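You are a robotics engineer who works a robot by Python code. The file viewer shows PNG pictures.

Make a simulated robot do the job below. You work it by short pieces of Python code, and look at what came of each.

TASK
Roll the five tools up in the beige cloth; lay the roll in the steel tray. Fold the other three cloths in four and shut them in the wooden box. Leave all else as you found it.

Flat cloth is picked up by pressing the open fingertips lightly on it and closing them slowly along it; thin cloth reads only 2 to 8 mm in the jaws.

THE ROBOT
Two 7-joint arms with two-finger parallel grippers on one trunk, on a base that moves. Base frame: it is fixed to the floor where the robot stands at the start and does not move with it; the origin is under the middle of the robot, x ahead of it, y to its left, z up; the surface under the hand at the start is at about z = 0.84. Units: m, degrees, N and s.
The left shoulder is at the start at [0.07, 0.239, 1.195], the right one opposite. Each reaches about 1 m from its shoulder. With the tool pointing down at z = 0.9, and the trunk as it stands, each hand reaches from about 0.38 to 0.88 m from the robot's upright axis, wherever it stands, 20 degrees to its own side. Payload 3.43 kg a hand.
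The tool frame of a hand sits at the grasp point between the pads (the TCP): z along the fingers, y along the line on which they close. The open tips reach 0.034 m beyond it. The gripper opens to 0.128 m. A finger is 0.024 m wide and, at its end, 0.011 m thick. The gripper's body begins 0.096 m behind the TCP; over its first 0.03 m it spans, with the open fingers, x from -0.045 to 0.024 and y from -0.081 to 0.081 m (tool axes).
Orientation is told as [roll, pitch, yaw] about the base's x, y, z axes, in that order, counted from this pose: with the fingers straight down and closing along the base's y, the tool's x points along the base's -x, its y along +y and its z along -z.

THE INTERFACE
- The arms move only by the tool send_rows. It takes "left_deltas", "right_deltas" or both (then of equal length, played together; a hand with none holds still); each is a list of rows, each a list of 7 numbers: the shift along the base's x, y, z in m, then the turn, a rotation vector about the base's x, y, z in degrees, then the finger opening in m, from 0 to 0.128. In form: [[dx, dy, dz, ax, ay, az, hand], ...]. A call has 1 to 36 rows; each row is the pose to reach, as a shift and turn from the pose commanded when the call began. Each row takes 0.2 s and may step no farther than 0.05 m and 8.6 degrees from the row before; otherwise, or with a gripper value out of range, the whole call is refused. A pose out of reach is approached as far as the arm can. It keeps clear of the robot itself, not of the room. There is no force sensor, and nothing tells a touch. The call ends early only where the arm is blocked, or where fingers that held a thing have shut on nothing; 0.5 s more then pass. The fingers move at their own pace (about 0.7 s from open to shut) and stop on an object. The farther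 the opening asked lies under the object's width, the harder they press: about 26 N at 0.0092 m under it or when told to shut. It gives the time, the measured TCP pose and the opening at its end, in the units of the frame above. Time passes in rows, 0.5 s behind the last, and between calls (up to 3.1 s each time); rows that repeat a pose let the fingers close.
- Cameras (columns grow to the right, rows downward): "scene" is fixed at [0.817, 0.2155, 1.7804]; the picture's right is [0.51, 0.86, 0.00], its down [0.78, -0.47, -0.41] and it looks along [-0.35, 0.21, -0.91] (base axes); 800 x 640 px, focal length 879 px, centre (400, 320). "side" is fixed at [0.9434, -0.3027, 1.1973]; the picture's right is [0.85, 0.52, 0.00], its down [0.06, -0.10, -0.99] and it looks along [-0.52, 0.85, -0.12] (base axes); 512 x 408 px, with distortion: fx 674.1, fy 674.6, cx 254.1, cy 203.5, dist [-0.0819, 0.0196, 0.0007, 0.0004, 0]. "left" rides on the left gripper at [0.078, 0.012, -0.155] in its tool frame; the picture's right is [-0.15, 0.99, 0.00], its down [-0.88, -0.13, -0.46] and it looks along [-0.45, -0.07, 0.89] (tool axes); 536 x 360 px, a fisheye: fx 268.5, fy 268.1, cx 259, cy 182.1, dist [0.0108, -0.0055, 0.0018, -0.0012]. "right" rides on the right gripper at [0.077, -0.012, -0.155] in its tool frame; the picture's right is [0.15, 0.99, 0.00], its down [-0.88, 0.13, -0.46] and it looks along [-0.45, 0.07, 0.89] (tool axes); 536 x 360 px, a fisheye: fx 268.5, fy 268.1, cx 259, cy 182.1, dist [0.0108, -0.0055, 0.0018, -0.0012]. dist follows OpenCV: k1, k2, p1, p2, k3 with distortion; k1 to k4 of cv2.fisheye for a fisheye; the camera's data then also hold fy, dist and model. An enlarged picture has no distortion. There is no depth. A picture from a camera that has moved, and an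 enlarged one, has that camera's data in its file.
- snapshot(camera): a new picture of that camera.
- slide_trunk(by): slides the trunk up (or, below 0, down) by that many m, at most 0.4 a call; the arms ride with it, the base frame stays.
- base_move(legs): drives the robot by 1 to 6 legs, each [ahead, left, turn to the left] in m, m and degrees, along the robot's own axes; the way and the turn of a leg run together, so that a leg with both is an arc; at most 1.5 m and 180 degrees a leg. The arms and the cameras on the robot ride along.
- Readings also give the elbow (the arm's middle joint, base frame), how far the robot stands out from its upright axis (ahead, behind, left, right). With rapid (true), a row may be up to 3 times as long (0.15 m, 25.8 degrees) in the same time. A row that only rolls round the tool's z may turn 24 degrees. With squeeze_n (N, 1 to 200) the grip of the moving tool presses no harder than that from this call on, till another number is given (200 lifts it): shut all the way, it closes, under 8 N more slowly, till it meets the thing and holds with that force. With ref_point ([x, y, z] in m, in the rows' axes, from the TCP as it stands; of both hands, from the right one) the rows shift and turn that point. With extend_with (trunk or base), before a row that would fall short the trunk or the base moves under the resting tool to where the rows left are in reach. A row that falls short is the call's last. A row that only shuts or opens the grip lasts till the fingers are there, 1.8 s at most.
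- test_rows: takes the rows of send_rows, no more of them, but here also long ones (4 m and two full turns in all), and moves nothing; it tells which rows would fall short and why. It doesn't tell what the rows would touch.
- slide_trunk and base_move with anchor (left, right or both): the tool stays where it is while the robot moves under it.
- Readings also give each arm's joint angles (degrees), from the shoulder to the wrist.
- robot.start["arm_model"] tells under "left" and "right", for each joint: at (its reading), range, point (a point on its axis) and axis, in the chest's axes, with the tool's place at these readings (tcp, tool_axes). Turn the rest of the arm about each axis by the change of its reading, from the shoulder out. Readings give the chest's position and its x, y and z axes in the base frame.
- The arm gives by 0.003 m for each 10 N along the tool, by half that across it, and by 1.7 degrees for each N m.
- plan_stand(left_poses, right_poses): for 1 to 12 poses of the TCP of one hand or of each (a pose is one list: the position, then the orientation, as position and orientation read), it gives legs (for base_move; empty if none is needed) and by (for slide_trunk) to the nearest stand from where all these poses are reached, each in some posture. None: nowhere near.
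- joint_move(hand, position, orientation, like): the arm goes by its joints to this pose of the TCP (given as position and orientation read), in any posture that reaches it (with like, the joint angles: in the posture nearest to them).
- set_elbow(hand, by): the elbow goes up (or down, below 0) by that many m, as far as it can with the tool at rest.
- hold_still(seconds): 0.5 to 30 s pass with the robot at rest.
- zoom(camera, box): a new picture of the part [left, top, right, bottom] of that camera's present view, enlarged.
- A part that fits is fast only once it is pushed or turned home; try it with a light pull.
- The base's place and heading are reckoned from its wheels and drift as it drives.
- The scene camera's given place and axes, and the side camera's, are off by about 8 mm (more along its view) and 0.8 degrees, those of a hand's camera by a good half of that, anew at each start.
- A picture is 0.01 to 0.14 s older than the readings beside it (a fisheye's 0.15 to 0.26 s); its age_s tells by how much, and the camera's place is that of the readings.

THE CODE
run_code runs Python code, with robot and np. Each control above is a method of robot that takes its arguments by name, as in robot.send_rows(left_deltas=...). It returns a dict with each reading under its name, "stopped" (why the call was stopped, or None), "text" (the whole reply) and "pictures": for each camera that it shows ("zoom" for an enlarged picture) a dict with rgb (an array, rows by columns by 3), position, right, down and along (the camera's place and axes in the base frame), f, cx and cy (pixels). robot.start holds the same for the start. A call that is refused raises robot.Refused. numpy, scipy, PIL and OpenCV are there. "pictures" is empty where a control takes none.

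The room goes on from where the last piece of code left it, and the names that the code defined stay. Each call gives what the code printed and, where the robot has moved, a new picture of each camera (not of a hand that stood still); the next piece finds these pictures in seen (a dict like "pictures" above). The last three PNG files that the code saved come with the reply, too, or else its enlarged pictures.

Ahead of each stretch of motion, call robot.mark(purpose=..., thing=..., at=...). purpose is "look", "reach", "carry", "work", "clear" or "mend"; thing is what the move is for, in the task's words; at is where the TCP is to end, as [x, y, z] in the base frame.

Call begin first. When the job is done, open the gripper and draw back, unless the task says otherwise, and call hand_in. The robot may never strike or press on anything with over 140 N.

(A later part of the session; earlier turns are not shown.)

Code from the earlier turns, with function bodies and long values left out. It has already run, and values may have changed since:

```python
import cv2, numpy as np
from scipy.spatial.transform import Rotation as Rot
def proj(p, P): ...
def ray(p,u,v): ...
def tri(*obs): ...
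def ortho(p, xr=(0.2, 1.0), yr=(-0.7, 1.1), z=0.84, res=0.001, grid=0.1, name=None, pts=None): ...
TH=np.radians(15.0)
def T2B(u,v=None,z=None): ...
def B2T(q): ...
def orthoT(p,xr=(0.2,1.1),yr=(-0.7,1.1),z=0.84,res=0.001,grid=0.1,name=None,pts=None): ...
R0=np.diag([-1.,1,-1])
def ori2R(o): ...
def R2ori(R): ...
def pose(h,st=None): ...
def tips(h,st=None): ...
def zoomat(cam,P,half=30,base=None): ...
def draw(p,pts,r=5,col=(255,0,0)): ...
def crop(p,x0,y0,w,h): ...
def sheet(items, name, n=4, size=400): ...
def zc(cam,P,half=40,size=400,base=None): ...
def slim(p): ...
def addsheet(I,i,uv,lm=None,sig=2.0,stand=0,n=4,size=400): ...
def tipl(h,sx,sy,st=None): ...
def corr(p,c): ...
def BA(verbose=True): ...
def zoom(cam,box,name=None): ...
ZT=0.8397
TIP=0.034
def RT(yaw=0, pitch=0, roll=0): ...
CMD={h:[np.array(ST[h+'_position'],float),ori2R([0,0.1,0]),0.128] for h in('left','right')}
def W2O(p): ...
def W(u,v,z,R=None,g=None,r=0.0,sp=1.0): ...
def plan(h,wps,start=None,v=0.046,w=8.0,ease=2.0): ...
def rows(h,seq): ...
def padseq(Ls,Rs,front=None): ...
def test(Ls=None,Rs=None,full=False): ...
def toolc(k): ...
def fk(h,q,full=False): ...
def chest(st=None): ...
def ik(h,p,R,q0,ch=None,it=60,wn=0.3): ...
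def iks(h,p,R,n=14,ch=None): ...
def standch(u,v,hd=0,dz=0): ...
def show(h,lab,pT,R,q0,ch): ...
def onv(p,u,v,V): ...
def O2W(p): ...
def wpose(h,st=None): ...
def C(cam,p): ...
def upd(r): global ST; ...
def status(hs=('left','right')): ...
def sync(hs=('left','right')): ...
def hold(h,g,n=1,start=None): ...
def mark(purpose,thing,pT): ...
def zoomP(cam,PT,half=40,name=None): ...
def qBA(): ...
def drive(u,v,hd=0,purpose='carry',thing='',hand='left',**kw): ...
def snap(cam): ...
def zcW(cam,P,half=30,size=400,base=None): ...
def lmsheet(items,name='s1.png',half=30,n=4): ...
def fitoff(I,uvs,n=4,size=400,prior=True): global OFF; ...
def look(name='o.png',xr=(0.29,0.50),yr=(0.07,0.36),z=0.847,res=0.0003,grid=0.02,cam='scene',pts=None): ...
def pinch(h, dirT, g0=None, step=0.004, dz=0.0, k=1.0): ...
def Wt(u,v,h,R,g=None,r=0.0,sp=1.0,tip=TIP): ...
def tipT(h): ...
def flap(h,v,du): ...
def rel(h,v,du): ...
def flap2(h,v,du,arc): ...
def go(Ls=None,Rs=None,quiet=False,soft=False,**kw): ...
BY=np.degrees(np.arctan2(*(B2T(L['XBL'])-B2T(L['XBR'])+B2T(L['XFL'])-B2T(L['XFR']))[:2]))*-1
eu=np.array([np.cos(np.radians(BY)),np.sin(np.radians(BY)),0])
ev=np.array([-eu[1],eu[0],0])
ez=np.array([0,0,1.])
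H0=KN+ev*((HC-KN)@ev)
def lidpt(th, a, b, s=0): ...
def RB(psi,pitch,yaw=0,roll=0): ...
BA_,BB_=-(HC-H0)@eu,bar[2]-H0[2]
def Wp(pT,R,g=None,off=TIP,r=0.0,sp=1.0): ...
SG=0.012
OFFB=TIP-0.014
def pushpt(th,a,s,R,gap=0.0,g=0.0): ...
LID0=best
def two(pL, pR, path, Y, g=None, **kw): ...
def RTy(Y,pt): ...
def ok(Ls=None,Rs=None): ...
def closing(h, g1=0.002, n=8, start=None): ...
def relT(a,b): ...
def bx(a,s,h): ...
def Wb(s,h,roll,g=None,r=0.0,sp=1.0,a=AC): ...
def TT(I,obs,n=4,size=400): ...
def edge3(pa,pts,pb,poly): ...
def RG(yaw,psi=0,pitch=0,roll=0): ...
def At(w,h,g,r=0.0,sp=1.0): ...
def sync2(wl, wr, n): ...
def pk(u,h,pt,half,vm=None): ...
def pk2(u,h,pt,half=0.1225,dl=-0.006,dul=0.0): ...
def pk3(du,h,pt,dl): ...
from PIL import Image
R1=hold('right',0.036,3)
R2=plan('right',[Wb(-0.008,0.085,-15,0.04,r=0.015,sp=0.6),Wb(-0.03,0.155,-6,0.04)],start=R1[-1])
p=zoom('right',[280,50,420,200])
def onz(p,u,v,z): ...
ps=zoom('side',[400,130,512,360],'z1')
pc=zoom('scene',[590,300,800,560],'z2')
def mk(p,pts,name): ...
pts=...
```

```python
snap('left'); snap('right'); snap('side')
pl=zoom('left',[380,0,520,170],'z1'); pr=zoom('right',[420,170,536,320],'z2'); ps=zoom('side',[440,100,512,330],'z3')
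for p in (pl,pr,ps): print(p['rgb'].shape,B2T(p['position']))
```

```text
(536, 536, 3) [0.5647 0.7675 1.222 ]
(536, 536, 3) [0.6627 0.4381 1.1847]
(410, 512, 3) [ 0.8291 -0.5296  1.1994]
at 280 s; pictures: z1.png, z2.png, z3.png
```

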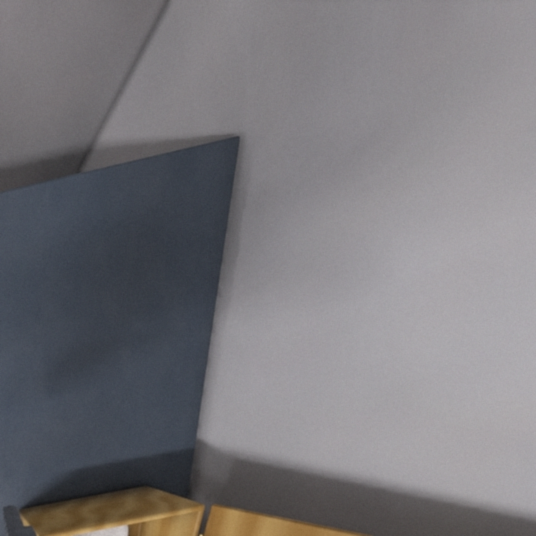

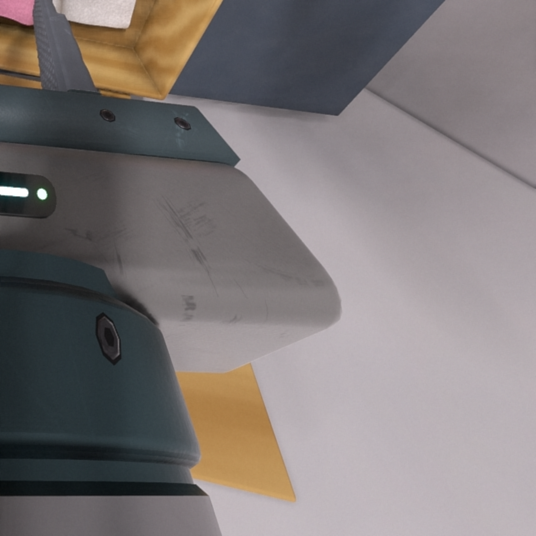

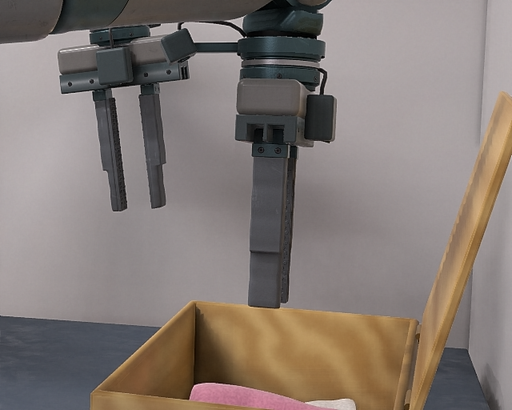

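```python
def line2(p,uv):
    o,d=ray(p,*uv); o=B2T(o); d=B2T(d); return o[:2],d[:2]/np.linalg.norm(d[:2])
obs=[(pl,(166,2)),(pl,(82,165)),(pr,(370,89)),(pr,(533,187)),(ps,(484,20)),(ps,(469,345))]
A=np.zeros((2,2));b=np.zeros(2)
for p,uv in obs:
    o,d=line2(p,uv); M=np.eye(2)-np.outer(d,d); A+=M; b+=M@o
X=np.linalg.solve(A,b); print('corner',X)
for p,uv in obs:
    o,d=line2(p,uv); print(np.round(np.cross(d,X-o),4), 'u at v=1.13', o[0]+d[0]*(1.13-o[1])/d[1])
print('table back edge', onz(pl,239,137,ZT),onz(pl,192,495,ZT),onz(pr,337,115,ZT),onz(pr,168,95,ZT),onz(ps,468,348,ZT))
pc=zoom('scene',[560,400,800,640],'z2')
```

```text
corner [0.9393 1.1585]
-0.0003 u at v=1.13 0.9115170293914703
0.0008 u at v=1.13 0.9129311623979334
-0.0028 u at v=1.13 0.9254541966479237
0.0019 u at v=1.13 0.9302548935268955
-0.0013 u at v=1.13 0.9361206350293039
0.0019 u at v=1.13 0.9392874752344611
table back edge [0.9264 0.9675 0.8397] [0.9462 0.58   0.8397] [0.9289 0.9729 0.8397] [0.9399 0.6988 0.8397] [0.9277 0.9692 0.8397]
at 280 s; pictures: z2.png
```

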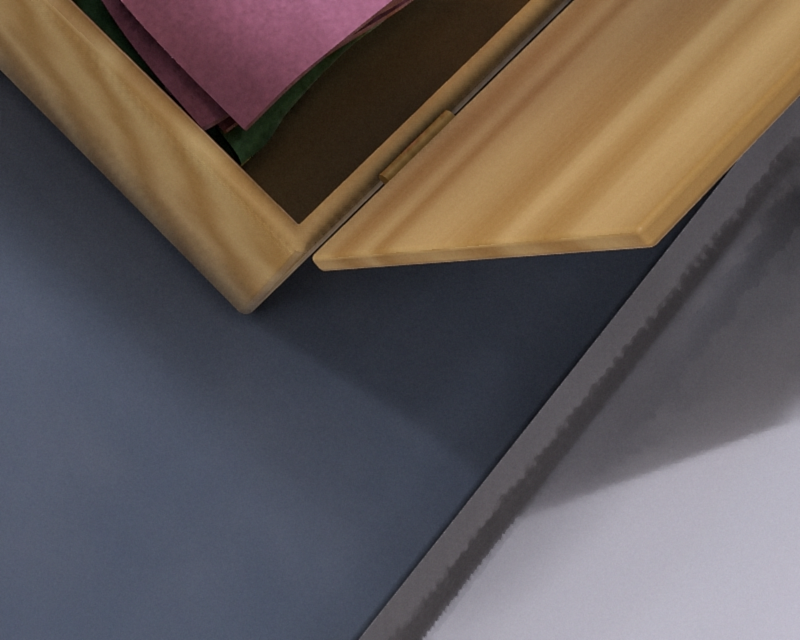

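```python
E=np.array([onz(pc,357,638,ZT),onz(pc,540,412,ZT),onz(pc,724,178,ZT),onz(pl,239,137,ZT),onz(pl,192,495,ZT),onz(pr,337,115,ZT),onz(pr,168,95,ZT),onz(ps,468,348,ZT)])
print(E.round(4)); k=np.polyfit(E[:,1],E[:,0],1); print(k,np.degrees(k[0]),(np.polyval(k,E[:,1])-E[:,0]).round(4))
gap=X[0]-np.polyval(k,X[1]); print('wall behind edge',gap,'wall u at v=0.3,0.45,0.6',np.polyval(k,[0.3,0.45,0.6])+gap)
print('lid corner TR',tri((pc,652,246),(zoom('side',[400,130,512,360]),511,42)) if False else onz(pc,652,246,1.161), 'TL', onz(pr,296,501,1.164))
```

```text
[[0.9514 0.2143 0.8397]
 [0.9488 0.3307 0.8397]
 [0.9444 0.4595 0.8397]
 [0.9264 0.9675 0.8397]
 [0.9462 0.58   0.8397]
 [0.9289 0.9729 0.8397]
 [0.9399 0.6988 0.8397]
 [0.9277 0.9692 0.8397]]
[-0.0325  0.9603] -1.8640452891581074 [ 0.0019  0.0007  0.001   0.0024 -0.0047 -0.0002 -0.0023  0.0011]
wall behind edge 0.01663666403900277 wall u at v=0.3,0.45,0.6 [0.9672 0.9623 0.9574]
lid corner TR [0.9092 0.2726 1.161 ] TL [0.951 0.627 1.164]
at 280 s; pictures: none, as the robot has not moved
```

```python
def RF(pitch,lean):
    return Rot.from_euler('z',TH+np.radians(BY)).as_matrix()@Rot.from_euler('y',pitch,degrees=True).as_matrix()@Rot.from_euler('x',lean,degrees=True).as_matrix()@Rot.from_euler('z',-90,degrees=True).as_matrix()@R0
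SF=-0.135; LEAN=14; AE=0.220
def forkspan(th,pitch,d):
    # the lid's section inside the fork: returns its y range relative to the edge's centre
    phi=np.radians((th-90)-pitch); t=0.008; dd=d+0.012*np.tan(np.radians(LEAN))
    lo=min(-dd*np.tan(phi)-t/2/np.cos(phi),-t/2*np.cos(phi)); hi=max(-dd*np.tan(phi)+t/2/np.cos(phi),t/2*np.cos(phi)); return lo,hi
def fork(th,pitch,play,d=0.02,back=0.0,bias=0.0,r=0.0,sp=1.0):
    # bias: -1 = the outer finger touches, +1 = the inner finger touches
    R=RF(pitch,LEAN); f=B2T(R[:,2]); y=B2T(R[:,1]); lo,hi=forkspan(th,pitch,d); g=hi-lo+play
    tip=lidpt(th,AE,0.0025,SF)+f*(d/np.cos(np.radians(LEAN))-back)+y*((lo+hi)/2+bias*play/2)
    return Wp(tip,R,float(g),r=r,sp=sp)
R=RF(-36,LEAN); print('f',B2T(R[:,2]),'y',B2T(R[:,1]),'x',B2T(R[:,0]))
def handpts(w):
    p,R,g=w['p'],w['R'],w['g']; P=[]
    for sx in(-1,1):
        for sy in(-1,1):
            P.append(p+R@[sx*0.012,sy*(g/2+0.011),TIP]); P.append(p+R@[sx*0.014,sy*(g/2+0.022),0.0]); P.append(p+R@[0.024 if sx>0 else -0.045,sy*0.081,-0.096])
    return np.array([B2T(x) for x in P])
qr=np.array([96,-1,-90,47,-90,98,-132.]); 
seq=[('pre',fork(LID0,-36,0.018,back=0.05)),('in',fork(LID0,-36,0.018)),('100',fork(100,-34,0.012,bias=-1)),('90',fork(90,-32,0.008,bias=-0.5)),('75',fork(75,-32,0.008,bias=1)),('62',fork(62,-35,0.008,bias=1)),('50',fork(50,-40,0.010,bias=1))]
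st=CMD['right']
for n,w in seq:
    rr=plan('right',[w],start=st); st=rr[-1]
    for p,R,g in rr: qr,e,el=ik('right',p,R,qr,wn=0)
    hp=handpts(w); print(n,'tip',B2T(w['p']+w['R'][:,2]*TIP).round(3),'g',round(w['g'],3),'umax',hp[:,0].max().round(3),qr.round(),round(e,4),B2T(el).round(2))
R1=plan('right',[Wt(0.79,0.335,1.16-ZT,RB(-55,-22,0,6),0.045,r=0.05)]+[w for n,w in seq])
test(None,R1)
```

```text
f [ 0.5817  0.2131 -0.785 ] y [ 0.808  -0.0405  0.5878] x [-0.0934  0.9762  0.1957]
pre tip [0.879 0.302 1.175] g 0.056 umax 0.912 [102.  19. -80.  58. -99.  71. -54.] 0.0 [0.45 0.08 1.28]
in tip [0.908 0.313 1.136] g 0.056 umax 0.941 [ 99.  15. -81.  50. -99.  67. -58.] 0.0 [0.46 0.1  1.26]
100 tip [0.885 0.314 1.14 ] g 0.043 umax 0.912 [100.  17. -81.  56. -99.  70. -54.] 0.0 [0.45 0.09 1.27]
90 tip [0.853 0.315 1.149] g 0.03 umax 0.876 [101.  20. -81.  63. -98.  73. -50.] 0.0 [0.45 0.07 1.28]
75 tip [0.804 0.318 1.147] g 0.023 umax 0.824 [101.  25. -81.  77. -99.  75. -41.] 0.0 [0.43 0.03 1.28]
62 tip [0.761 0.32  1.131] g 0.019 umax 0.778 [ 100.   30.  -82.   92. -104.   73.  -31.] 0.0 [ 0.42 -0.    1.27]
50 tip [0.725 0.322 1.109] g 0.018 umax 0.742 [  98.   35.  -84.  105. -113.   72.  -21.] 0.0 [ 0.4  -0.03  1.25]
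20 rows: every row is in reach
at 280 s; pictures: scene, side
```

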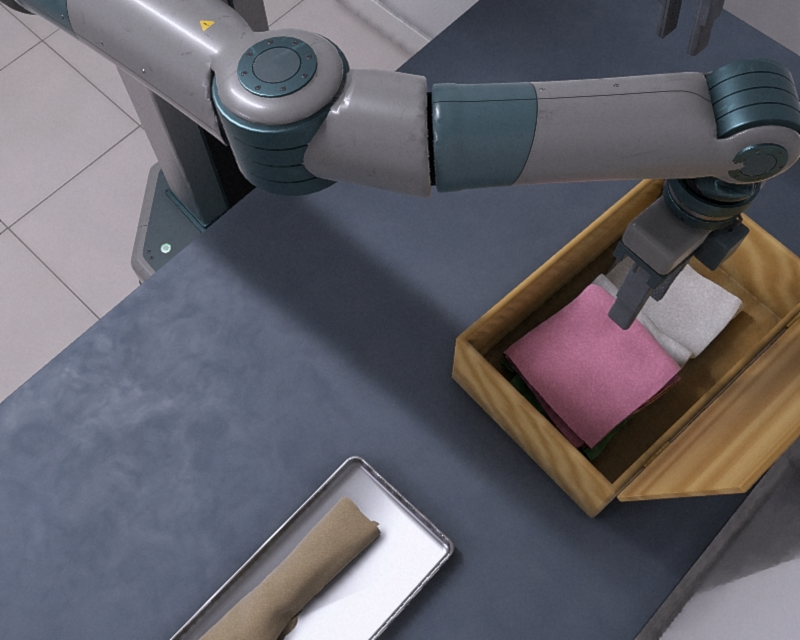

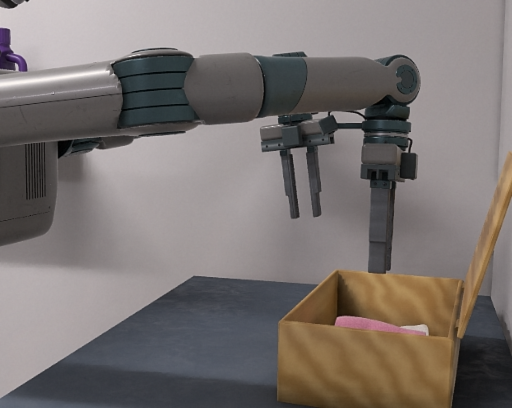

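```python
R1=plan('right',[Wt(0.785,0.34,1.15-ZT,RB(-55,-22,0,6),0.048,r=0.06),fork(LID0,-36,0.018,back=0.04)])
ok(None,R1)
mark('reach','lid of the wooden box',B2T(R1[-1][0]))
go(None,R1)
snap('right'); pr=zoom('right',[150,60,370,250])
pts=[lidpt(LID0,AE,b,s) for b in(-0.0015,0.0065) for s in(-0.169,-0.135,-0.1,-0.05)]+[lidpt(LID0,BA_,BB_,s) for s in(-0.035,0.055)]
mk(pr,pts,'z1.png')
snap('side'); ps=zoom('side',[420,70,512,200]); mk(ps,pts,'z2.png')
```

```text
15 rows: every row is in reach
t 283.9 rows 15
right T [0.8658 0.2986 1.1943] err mm [0.3 1.7 0.2] deg [-0.4 -0.3  0.5] open 0.0541 q [ 101   20  -78   59 -101   71  -54] elbow [0.45 0.08 1.28]
at 284 s; pictures: scene, right, side, z1.png, z2.png
```

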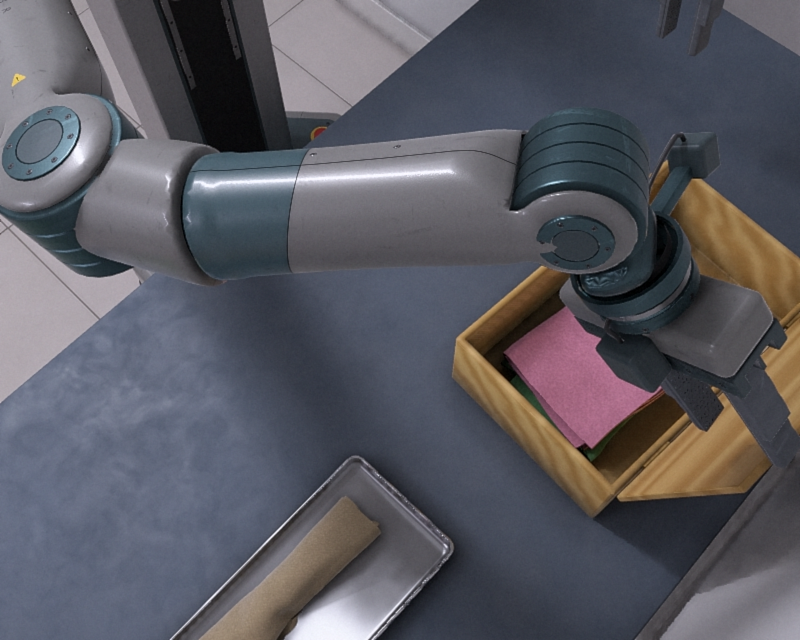

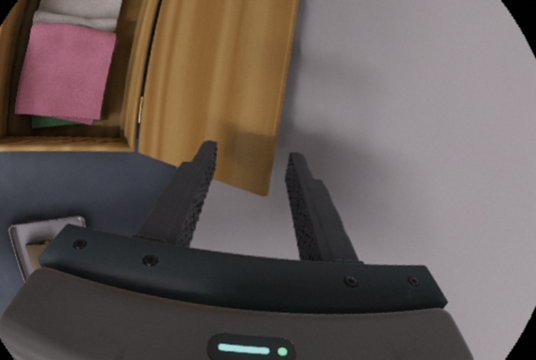

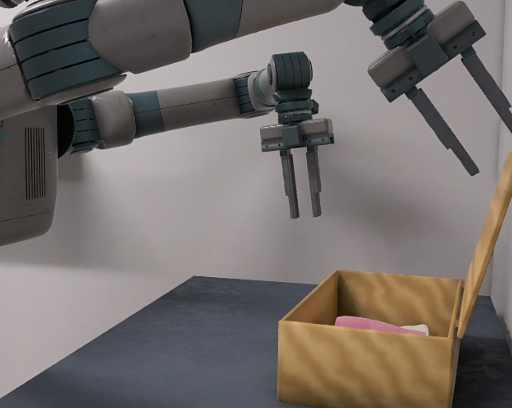

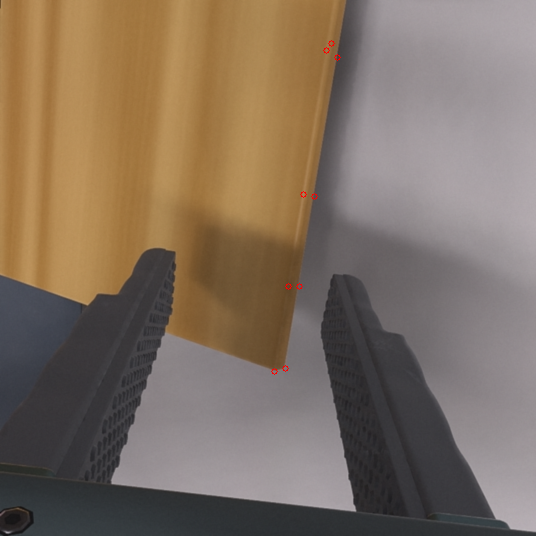

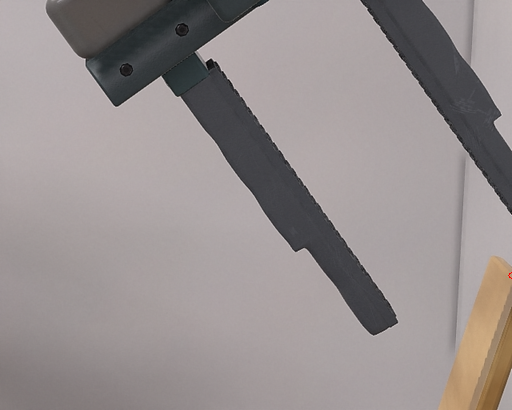

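```python
R1=plan('right',[fork(LID0,-36,0.018,sp=0.45)])
R2=plan('right',[fork(100,-34,0.014,bias=-1,sp=0.35),fork(90,-32,0.010,bias=-0.5,sp=0.4),fork(82,-32,0.009,bias=0.5,sp=0.45),fork(74,-32,0.009,bias=1,sp=0.5),fork(66,-34,0.009,bias=1,sp=0.5),fork(58,-37,0.009,bias=1,sp=0.5),fork(50,-40,0.011,bias=1,sp=0.5)],start=R1[-1])
def RH(t): return RB(-90,-42+20*t/50)
def Wh(t,g,back=0.0,r=0.0,sp=1.0):
    R=RH(t); return Wp(lidpt(t,BA_,BB_,SG)-B2T(R[:,2])*back,R,g,OFFB,r=r,sp=sp)
L2=plan('left',[Wt(0.655,0.59,1.16-ZT,RB(-90,-16),0.03,r=0.08,sp=0.55),Wh(50,0.03,back=0.08,sp=0.55)])
print(len(R1),len(R2),len(L2))
Rs=R1+R2; Ls=hold('left',CMD['left'][2],len(Rs)-len(L2))+L2
# clearance of the left hand to the lid's sweep, and between the hands
mn=9;mh=9
for (p,R,g),(p2,R2_,g2) in zip(Ls,Rs):
    hp=handpts(dict(p=p,R=R,g=g)); d=hp-H0; rad=np.hypot(d@eu,d@ez); s=d@ev
    if (abs(s)<0.2).any(): mn=min(mn,rad[abs(s)<0.2].min())
    hp2=np.vstack([handpts(dict(p=p2,R=R2_,g=g2)),B2T(p2+R2_@[0.095,0,-0.155])]); mh=min(mh,hp[:,1].min()-hp2[:,1].max())
print('min radius',mn,'gap between hands',mh)
ok(Ls,Rs)
mark('reach','lid of the wooden box',B2T(R1[-1][0]))
go(None,R1,squeeze_n=15)
snap('right'); pr=zoom('right',[150,60,370,250],'z1')
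```

```text
4 12 15
min radius 0.2650858014207361 gap between hands 0.04256870073355962
16 rows: every row is in reach
t 285.4 rows 4
right T [0.8884 0.3066 1.1626] err mm [-0.3  1.2 -0.1] deg [-0.4 -0.3  0.5] open 0.0541 q [  98   17  -79   54 -101   68  -57] elbow [0.46 0.1  1.26]
at 285 s; pictures: scene, right, side, z1.png
```

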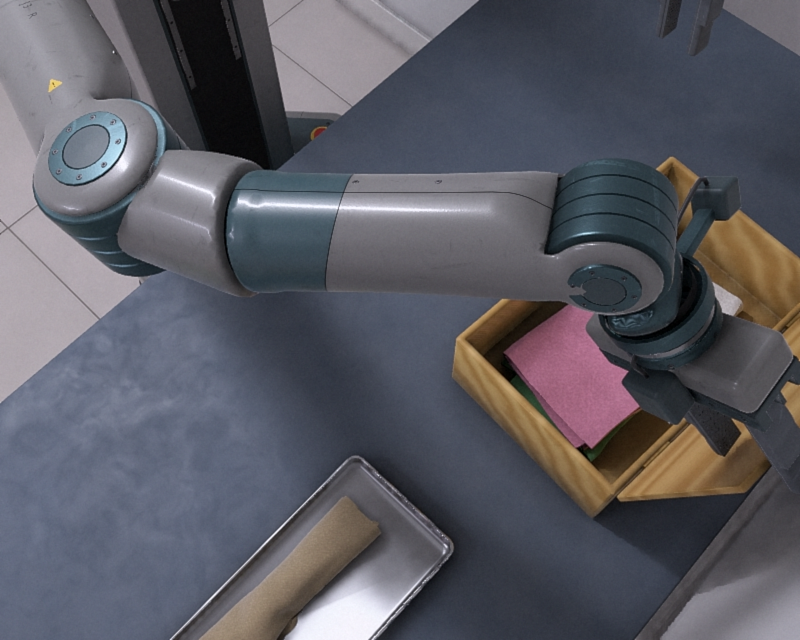

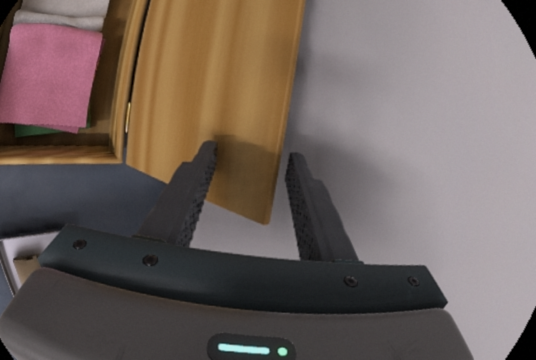

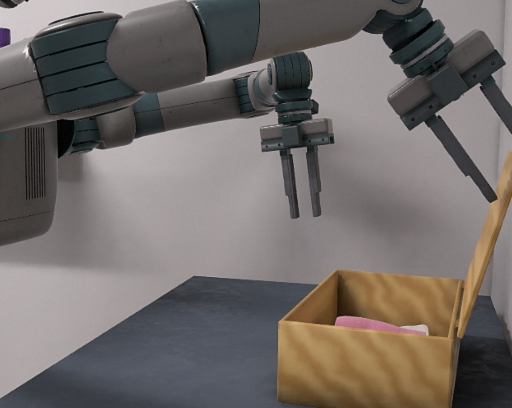

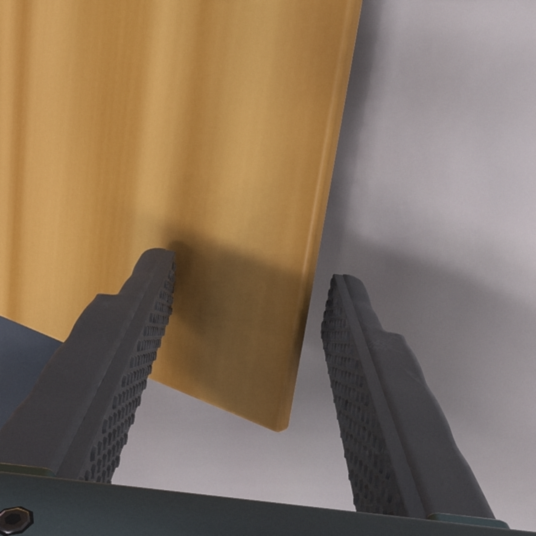

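```python
R2=plan('right',[fork(100,-34,0.014,bias=-1,sp=0.3),fork(90,-32,0.010,bias=-0.5,sp=0.3),fork(82,-32,0.009,bias=0.5,sp=0.35),fork(74,-32,0.009,bias=1,sp=0.45),fork(66,-34,0.009,bias=1,sp=0.45),fork(58,-37,0.009,bias=1,sp=0.45),fork(50,-40,0.011,bias=1,sp=0.45)])
L2=plan('left',[Wt(0.655,0.59,1.16-ZT,RB(-90,-16),0.03,r=0.08,sp=0.55),Wh(50,0.03,back=0.08,sp=0.55)])
print(len(R2),len(L2)); ok(L2,R2)
mark('work','lid of the wooden box',B2T(R2[-1][0]))
go(L2,R2,soft=True)
snap('left'); pl=zoom('left',[160,60,360,230]); snap('side'); ps=zoom('side',[280,100,480,350])
pts=[lidpt(50,AE,b,s) for b in(-0.0015,0.0065) for s in(-0.169,0.169)]+[lidpt(50,BA_,BB_,s) for s in(-0.035,0.012,0.055)]
mk(pl,pts,'z1.png'); mk(ps,pts,'z2.png')
```

```text
14 15
15 rows: every row is in reach
t 290.0 rows 15
left T [0.7193 0.4653 1.2187] err mm [-0.1  0.9  0.2] deg [ 0.1 -0.1  0.4] open 0.0309 q [114  16 -91  77  91 -90 -28] elbow [0.46 0.76 1.37]
right T [0.7037 0.315  1.1345] err mm [-0.5  0.3  0. ] deg [-0.4  0.   0.2] open 0.0186 q [  98   36  -82  107 -114   74  -21] elbow [ 0.4  -0.03  1.25]
at 290 s; pictures: scene, right, left, side, z1.png, z2.png
```

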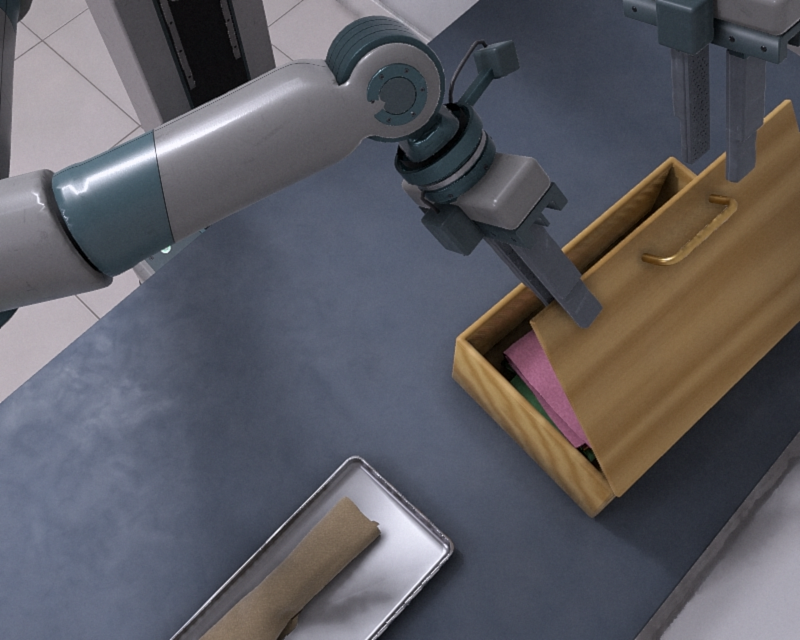

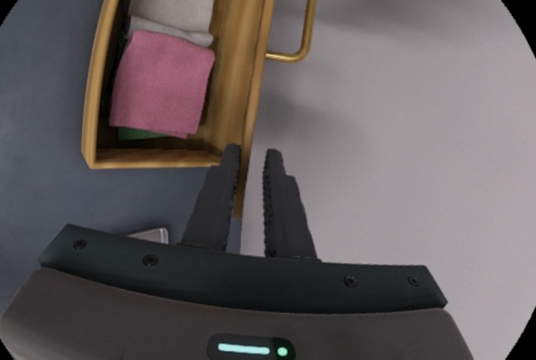

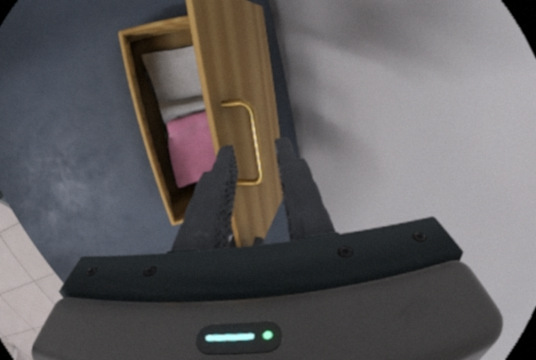

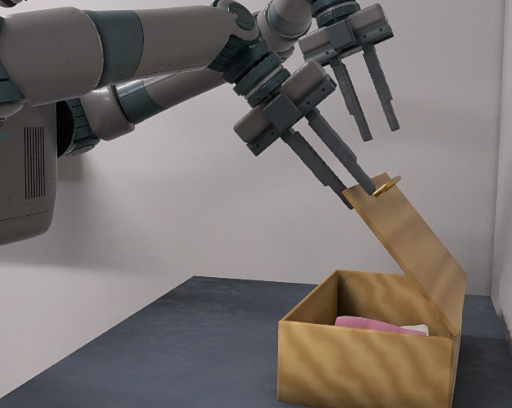

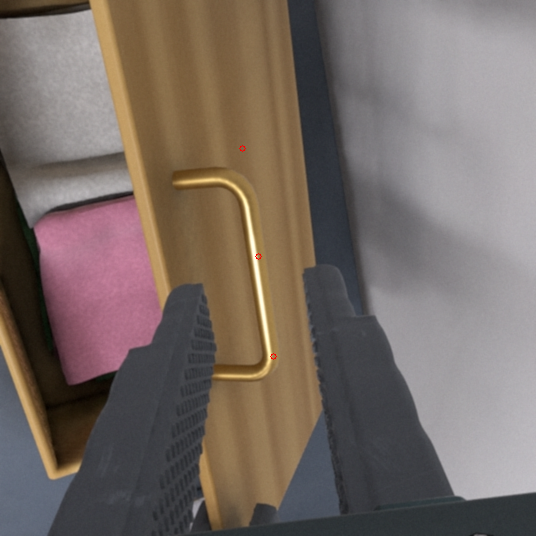

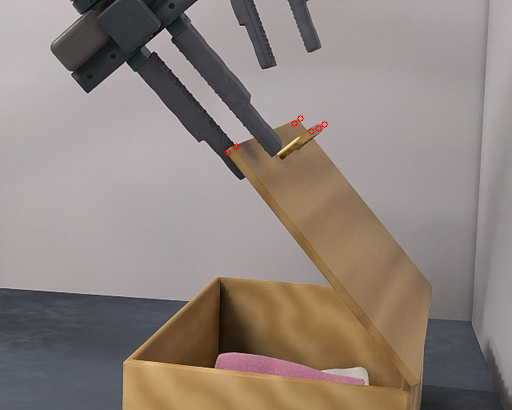

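```python
SG=0.005
L1=plan('left',[Wh(50,0.024,back=0.03,sp=0.7),Wh(50,0.024,sp=0.45)])
L2=closing('left',0.002,3,start=L1[-1]); L2=L2+[L2[-1]]*2
p,R,g=L1[-1]; p2,R2_,g2=CMD['right']
hp=handpts(dict(p=p,R=R,g=g)); hp2=np.vstack([handpts(dict(p=p2,R=R2_,g=g2)),B2T(p2+R2_@[0.098,0,-0.155])]); print('gap',hp[:,1].min()-hp2[:,1].max())
ok(L1+L2)
mark('reach','handle of the wooden box',B2T(L1[-1][0]))
go(L1+L2,None,squeeze_n=15,soft=True)
snap('left'); pl=zoom('left',[160,60,360,230],'z1')
```

```text
gap 0.03114642854718247
11 rows: every row is in reach
t 293.0 rows 11
left T [0.7482 0.4567 1.1441] err mm [-0.9  0.8 -0.5] deg [ 0.4 -0.  -0.3] open 0.0077 q [107  15 -92  76  86 -86 -29] elbow [0.48 0.75 1.32]
at 293 s; pictures: scene, left, side, z1.png
```

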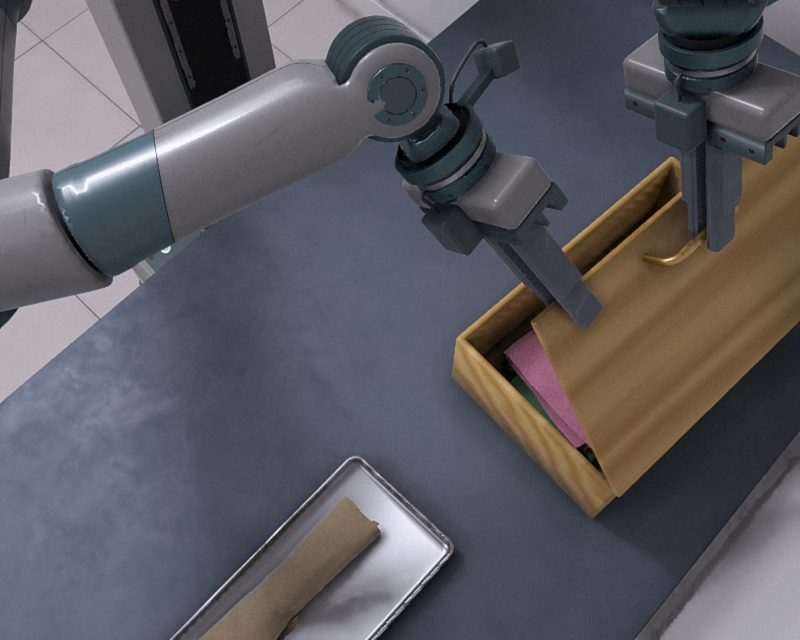

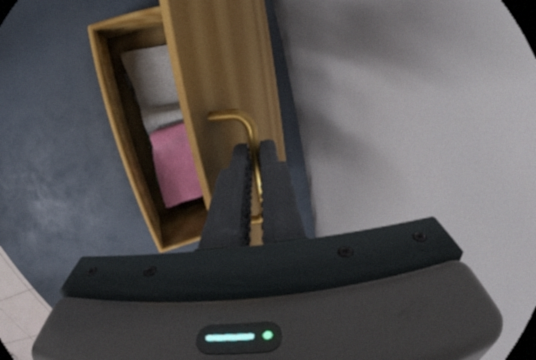

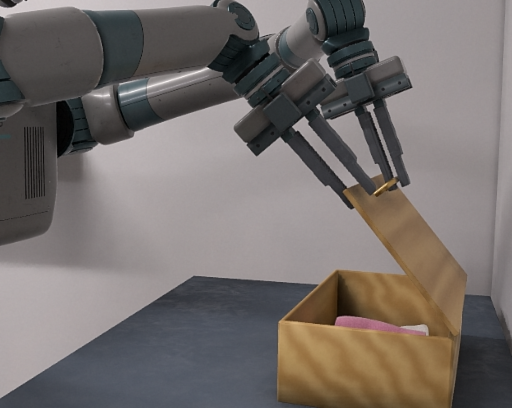

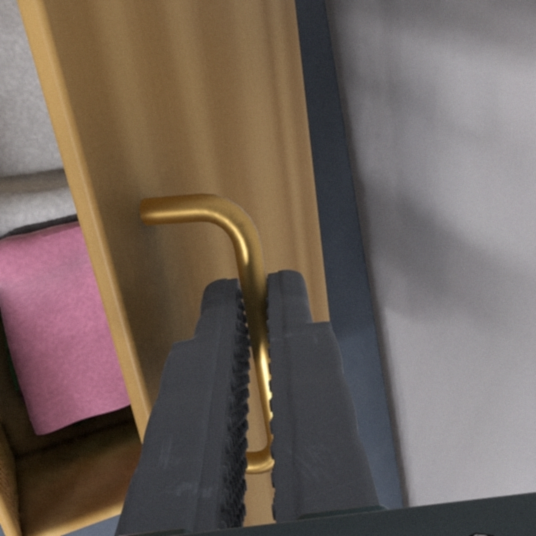

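```python
p,R,g=CMD['right']
R1=hold('right',0.034,1)
R2=plan('right',[dict(p=p-R[:,2]*0.05,R=R,g=0.04,r=0.025,sp=0.6),Wt(0.60,0.17,1.13-ZT,RF(-28,8),0.07,sp=0.8)],start=R1[-1])
L1=plan('left',[Wh(t,0.002,sp=s) for t,s in[(43,0.45),(36,0.45),(29,0.45),(22,0.45),(15,0.45),(9,0.4),(4,0.3),(0,0.2)]])
print(len(R1+R2),len(L1))
ok(None,R1+R2); ok(L1)
mark('clear','lid of the wooden box',B2T(R2[-1][0]))
go(None,R1+R2)
mark('work','lid of the wooden box',B2T(L1[-1][0]))
go(L1,None,soft=True)
snap('side'); zoom('side',[260,240,480,408],'z1')
```

```text
10 13
10 rows: every row is in reach
13 rows: every row is in reach
t 295.8 rows 10
right T [0.5836 0.1672 1.1595] err mm [-0.3  1.1 -0.2] deg [-0.1 -0.4  0.4] open 0.0683 q [104  55 -79 118 -94  86 -28] elbow [ 0.3  -0.13  1.27]
t 298.9 rows 13
left T [0.6447 0.4617 1.0025] err mm [ 0.3  0.6 -0.2] deg [ 0.3 -0.2 -0.1] open 0.0077 q [ 100   22 -104  117   51  -82   11] elbow [0.48 0.8  1.26]
at 299 s; pictures: scene, right, left, side, z1.png
```

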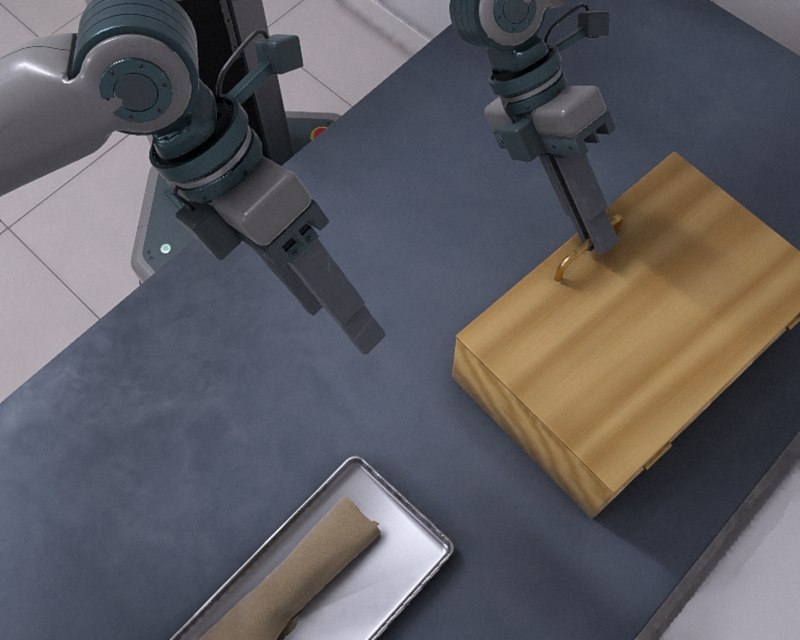

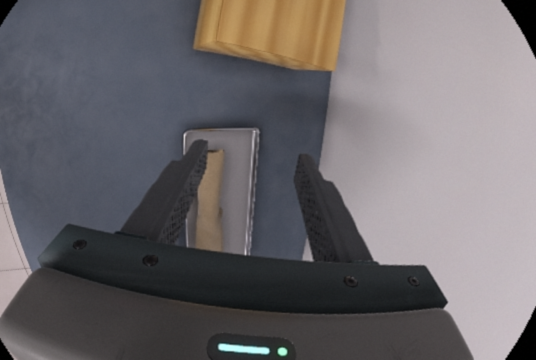

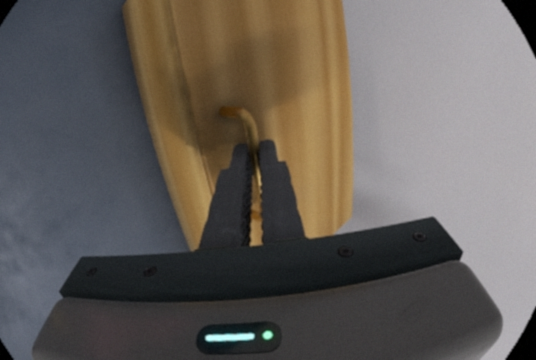

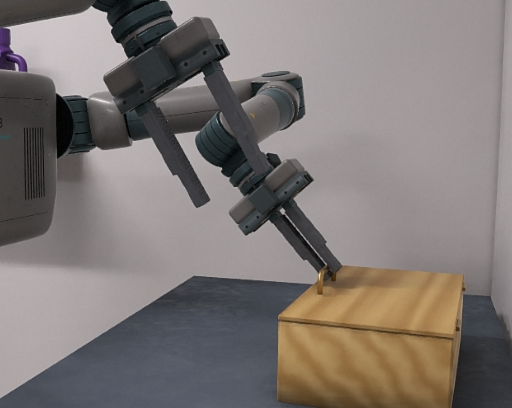

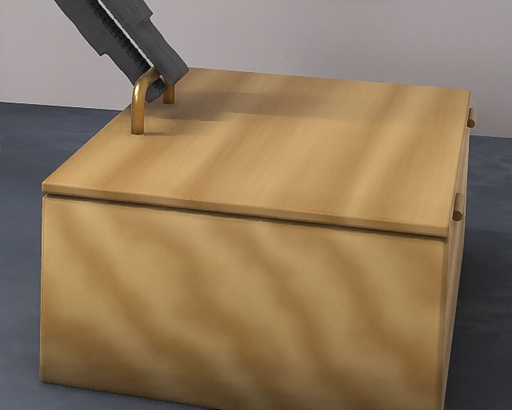

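```python
L1=hold('left',0.024,2)
L2=plan('left',[Wh(0,0.028,back=0.05,r=0.025,sp=0.6),Wt(0.58,0.58,1.11-ZT,RB(-90,-28),0.07,sp=0.8)],start=L1[-1])
ok(L1+L2)
mark('clear','handle of the wooden box',B2T(L2[-1][0]))
go(L1+L2,None,squeeze_n=200)
snap('side'); snap('scene'); zoom('side',[260,240,480,408],'z1'); zoom('scene',[150,430,470,640],'z2')
snap('right'); zoom('right',[130,100,330,280],'z3')
```

```text
11 rows: every row is in reach
t 302.4 rows 11
left T [0.5633 0.5821 1.1402] err mm [-0.8  1.3  0.2] deg [ 0.1 -0.1  0.3] open 0.0686 q [115  40 -94 126  85 -87  -4] elbow [0.4  0.92 1.34]
at 302 s; pictures: scene, left, side, z1.png, z2.png, z3.png
```

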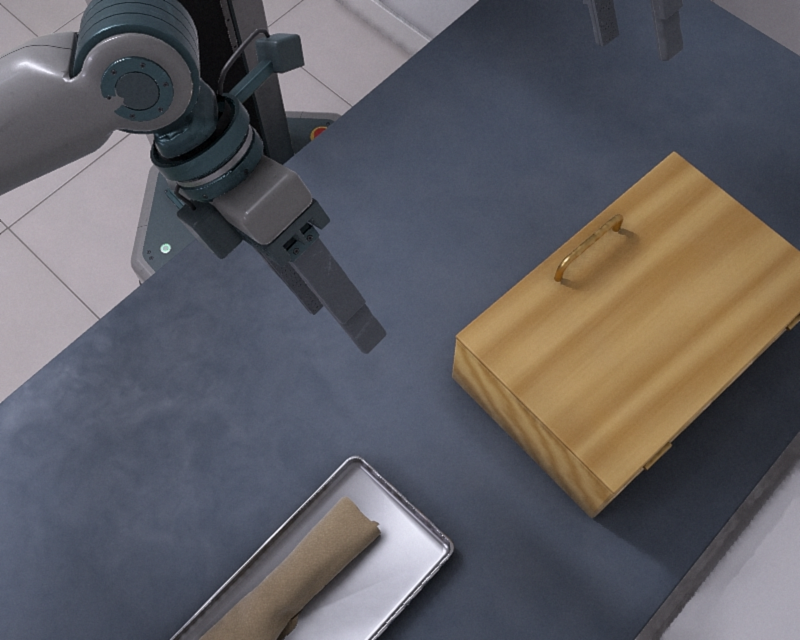

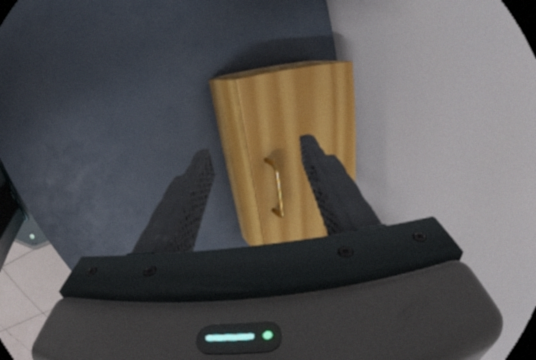

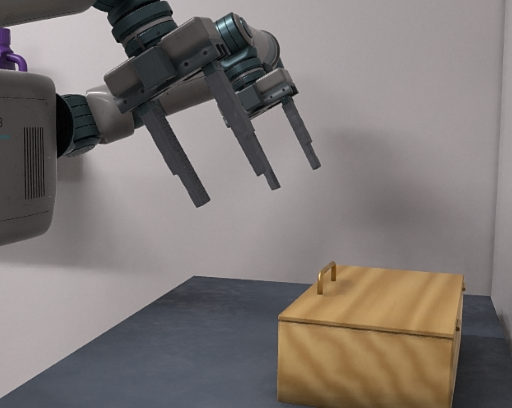

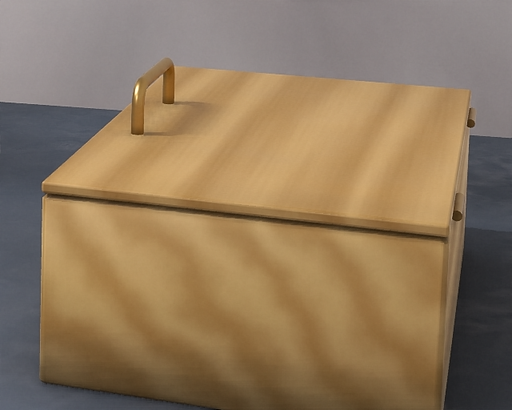

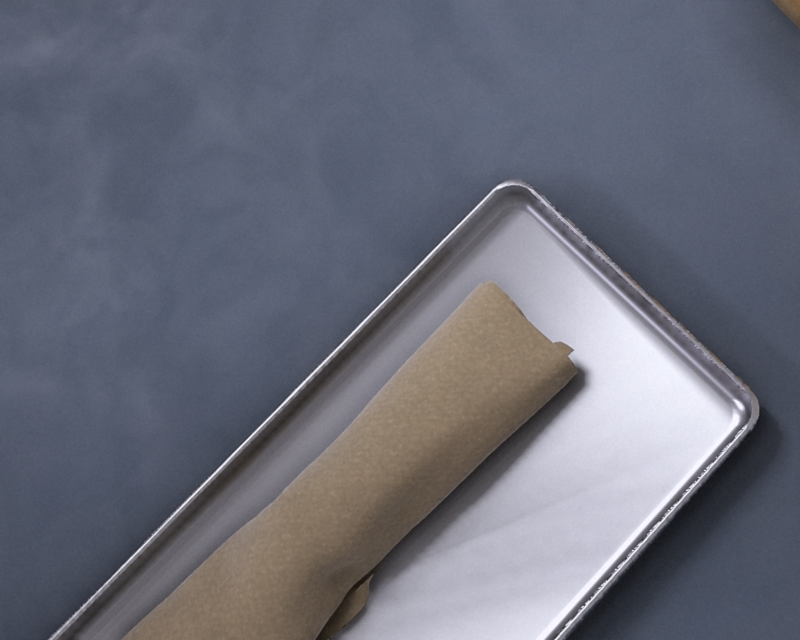

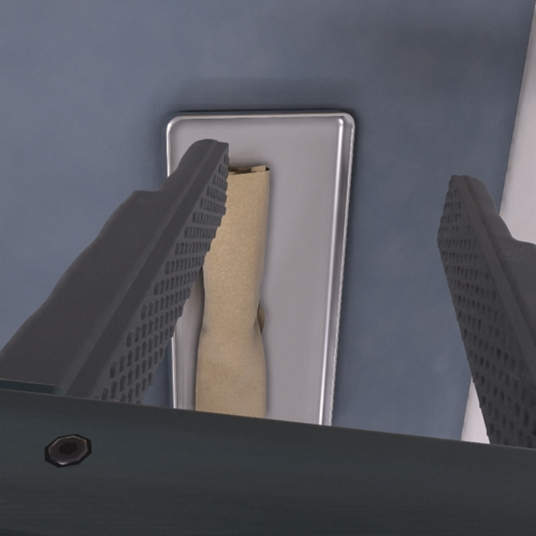

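```python
s0=robot.start['pictures']
a=np.hstack([s0['scene']['rgb'],snap('scene')['rgb']]); Image.fromarray(a).save('z1.png')
b=np.hstack([s0['side']['rgb'],snap('side')['rgb']]); Image.fromarray(b).save('z2.png')
```

```text
at 302 s; pictures: z1.png, z2.png
```

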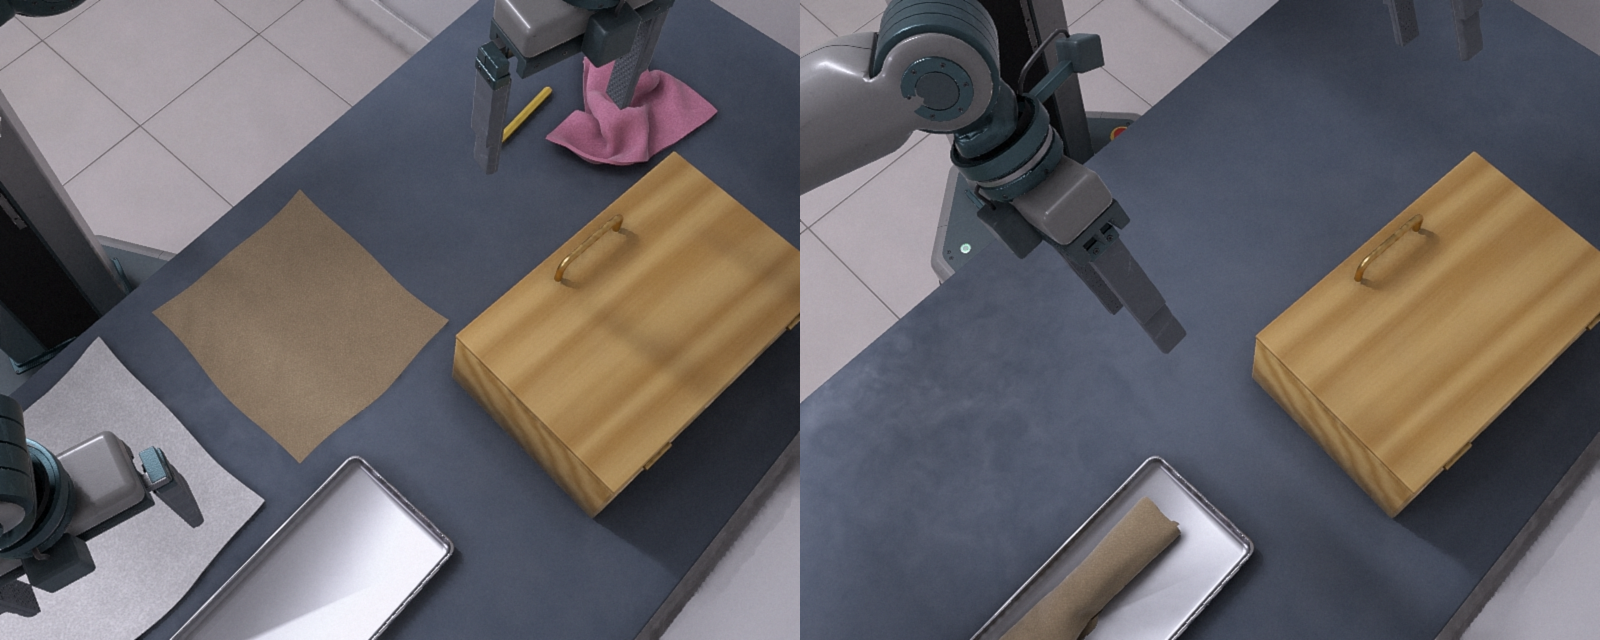

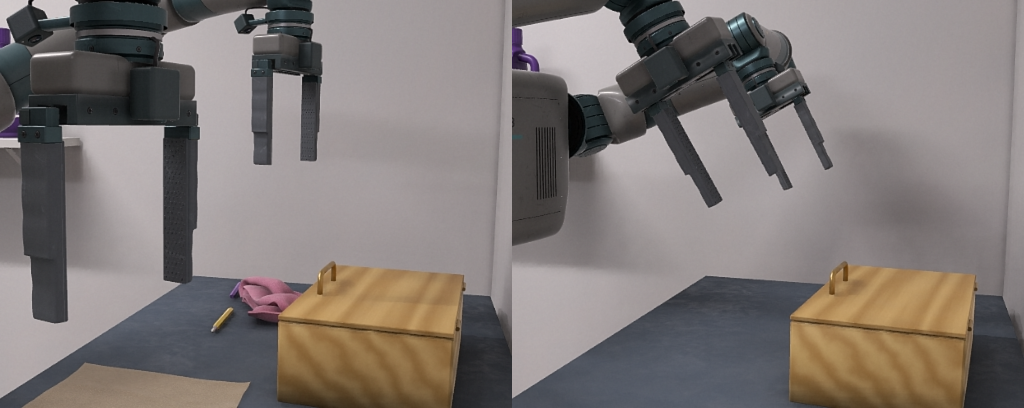

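Request:
hand_in()

```text
Handed in.
```

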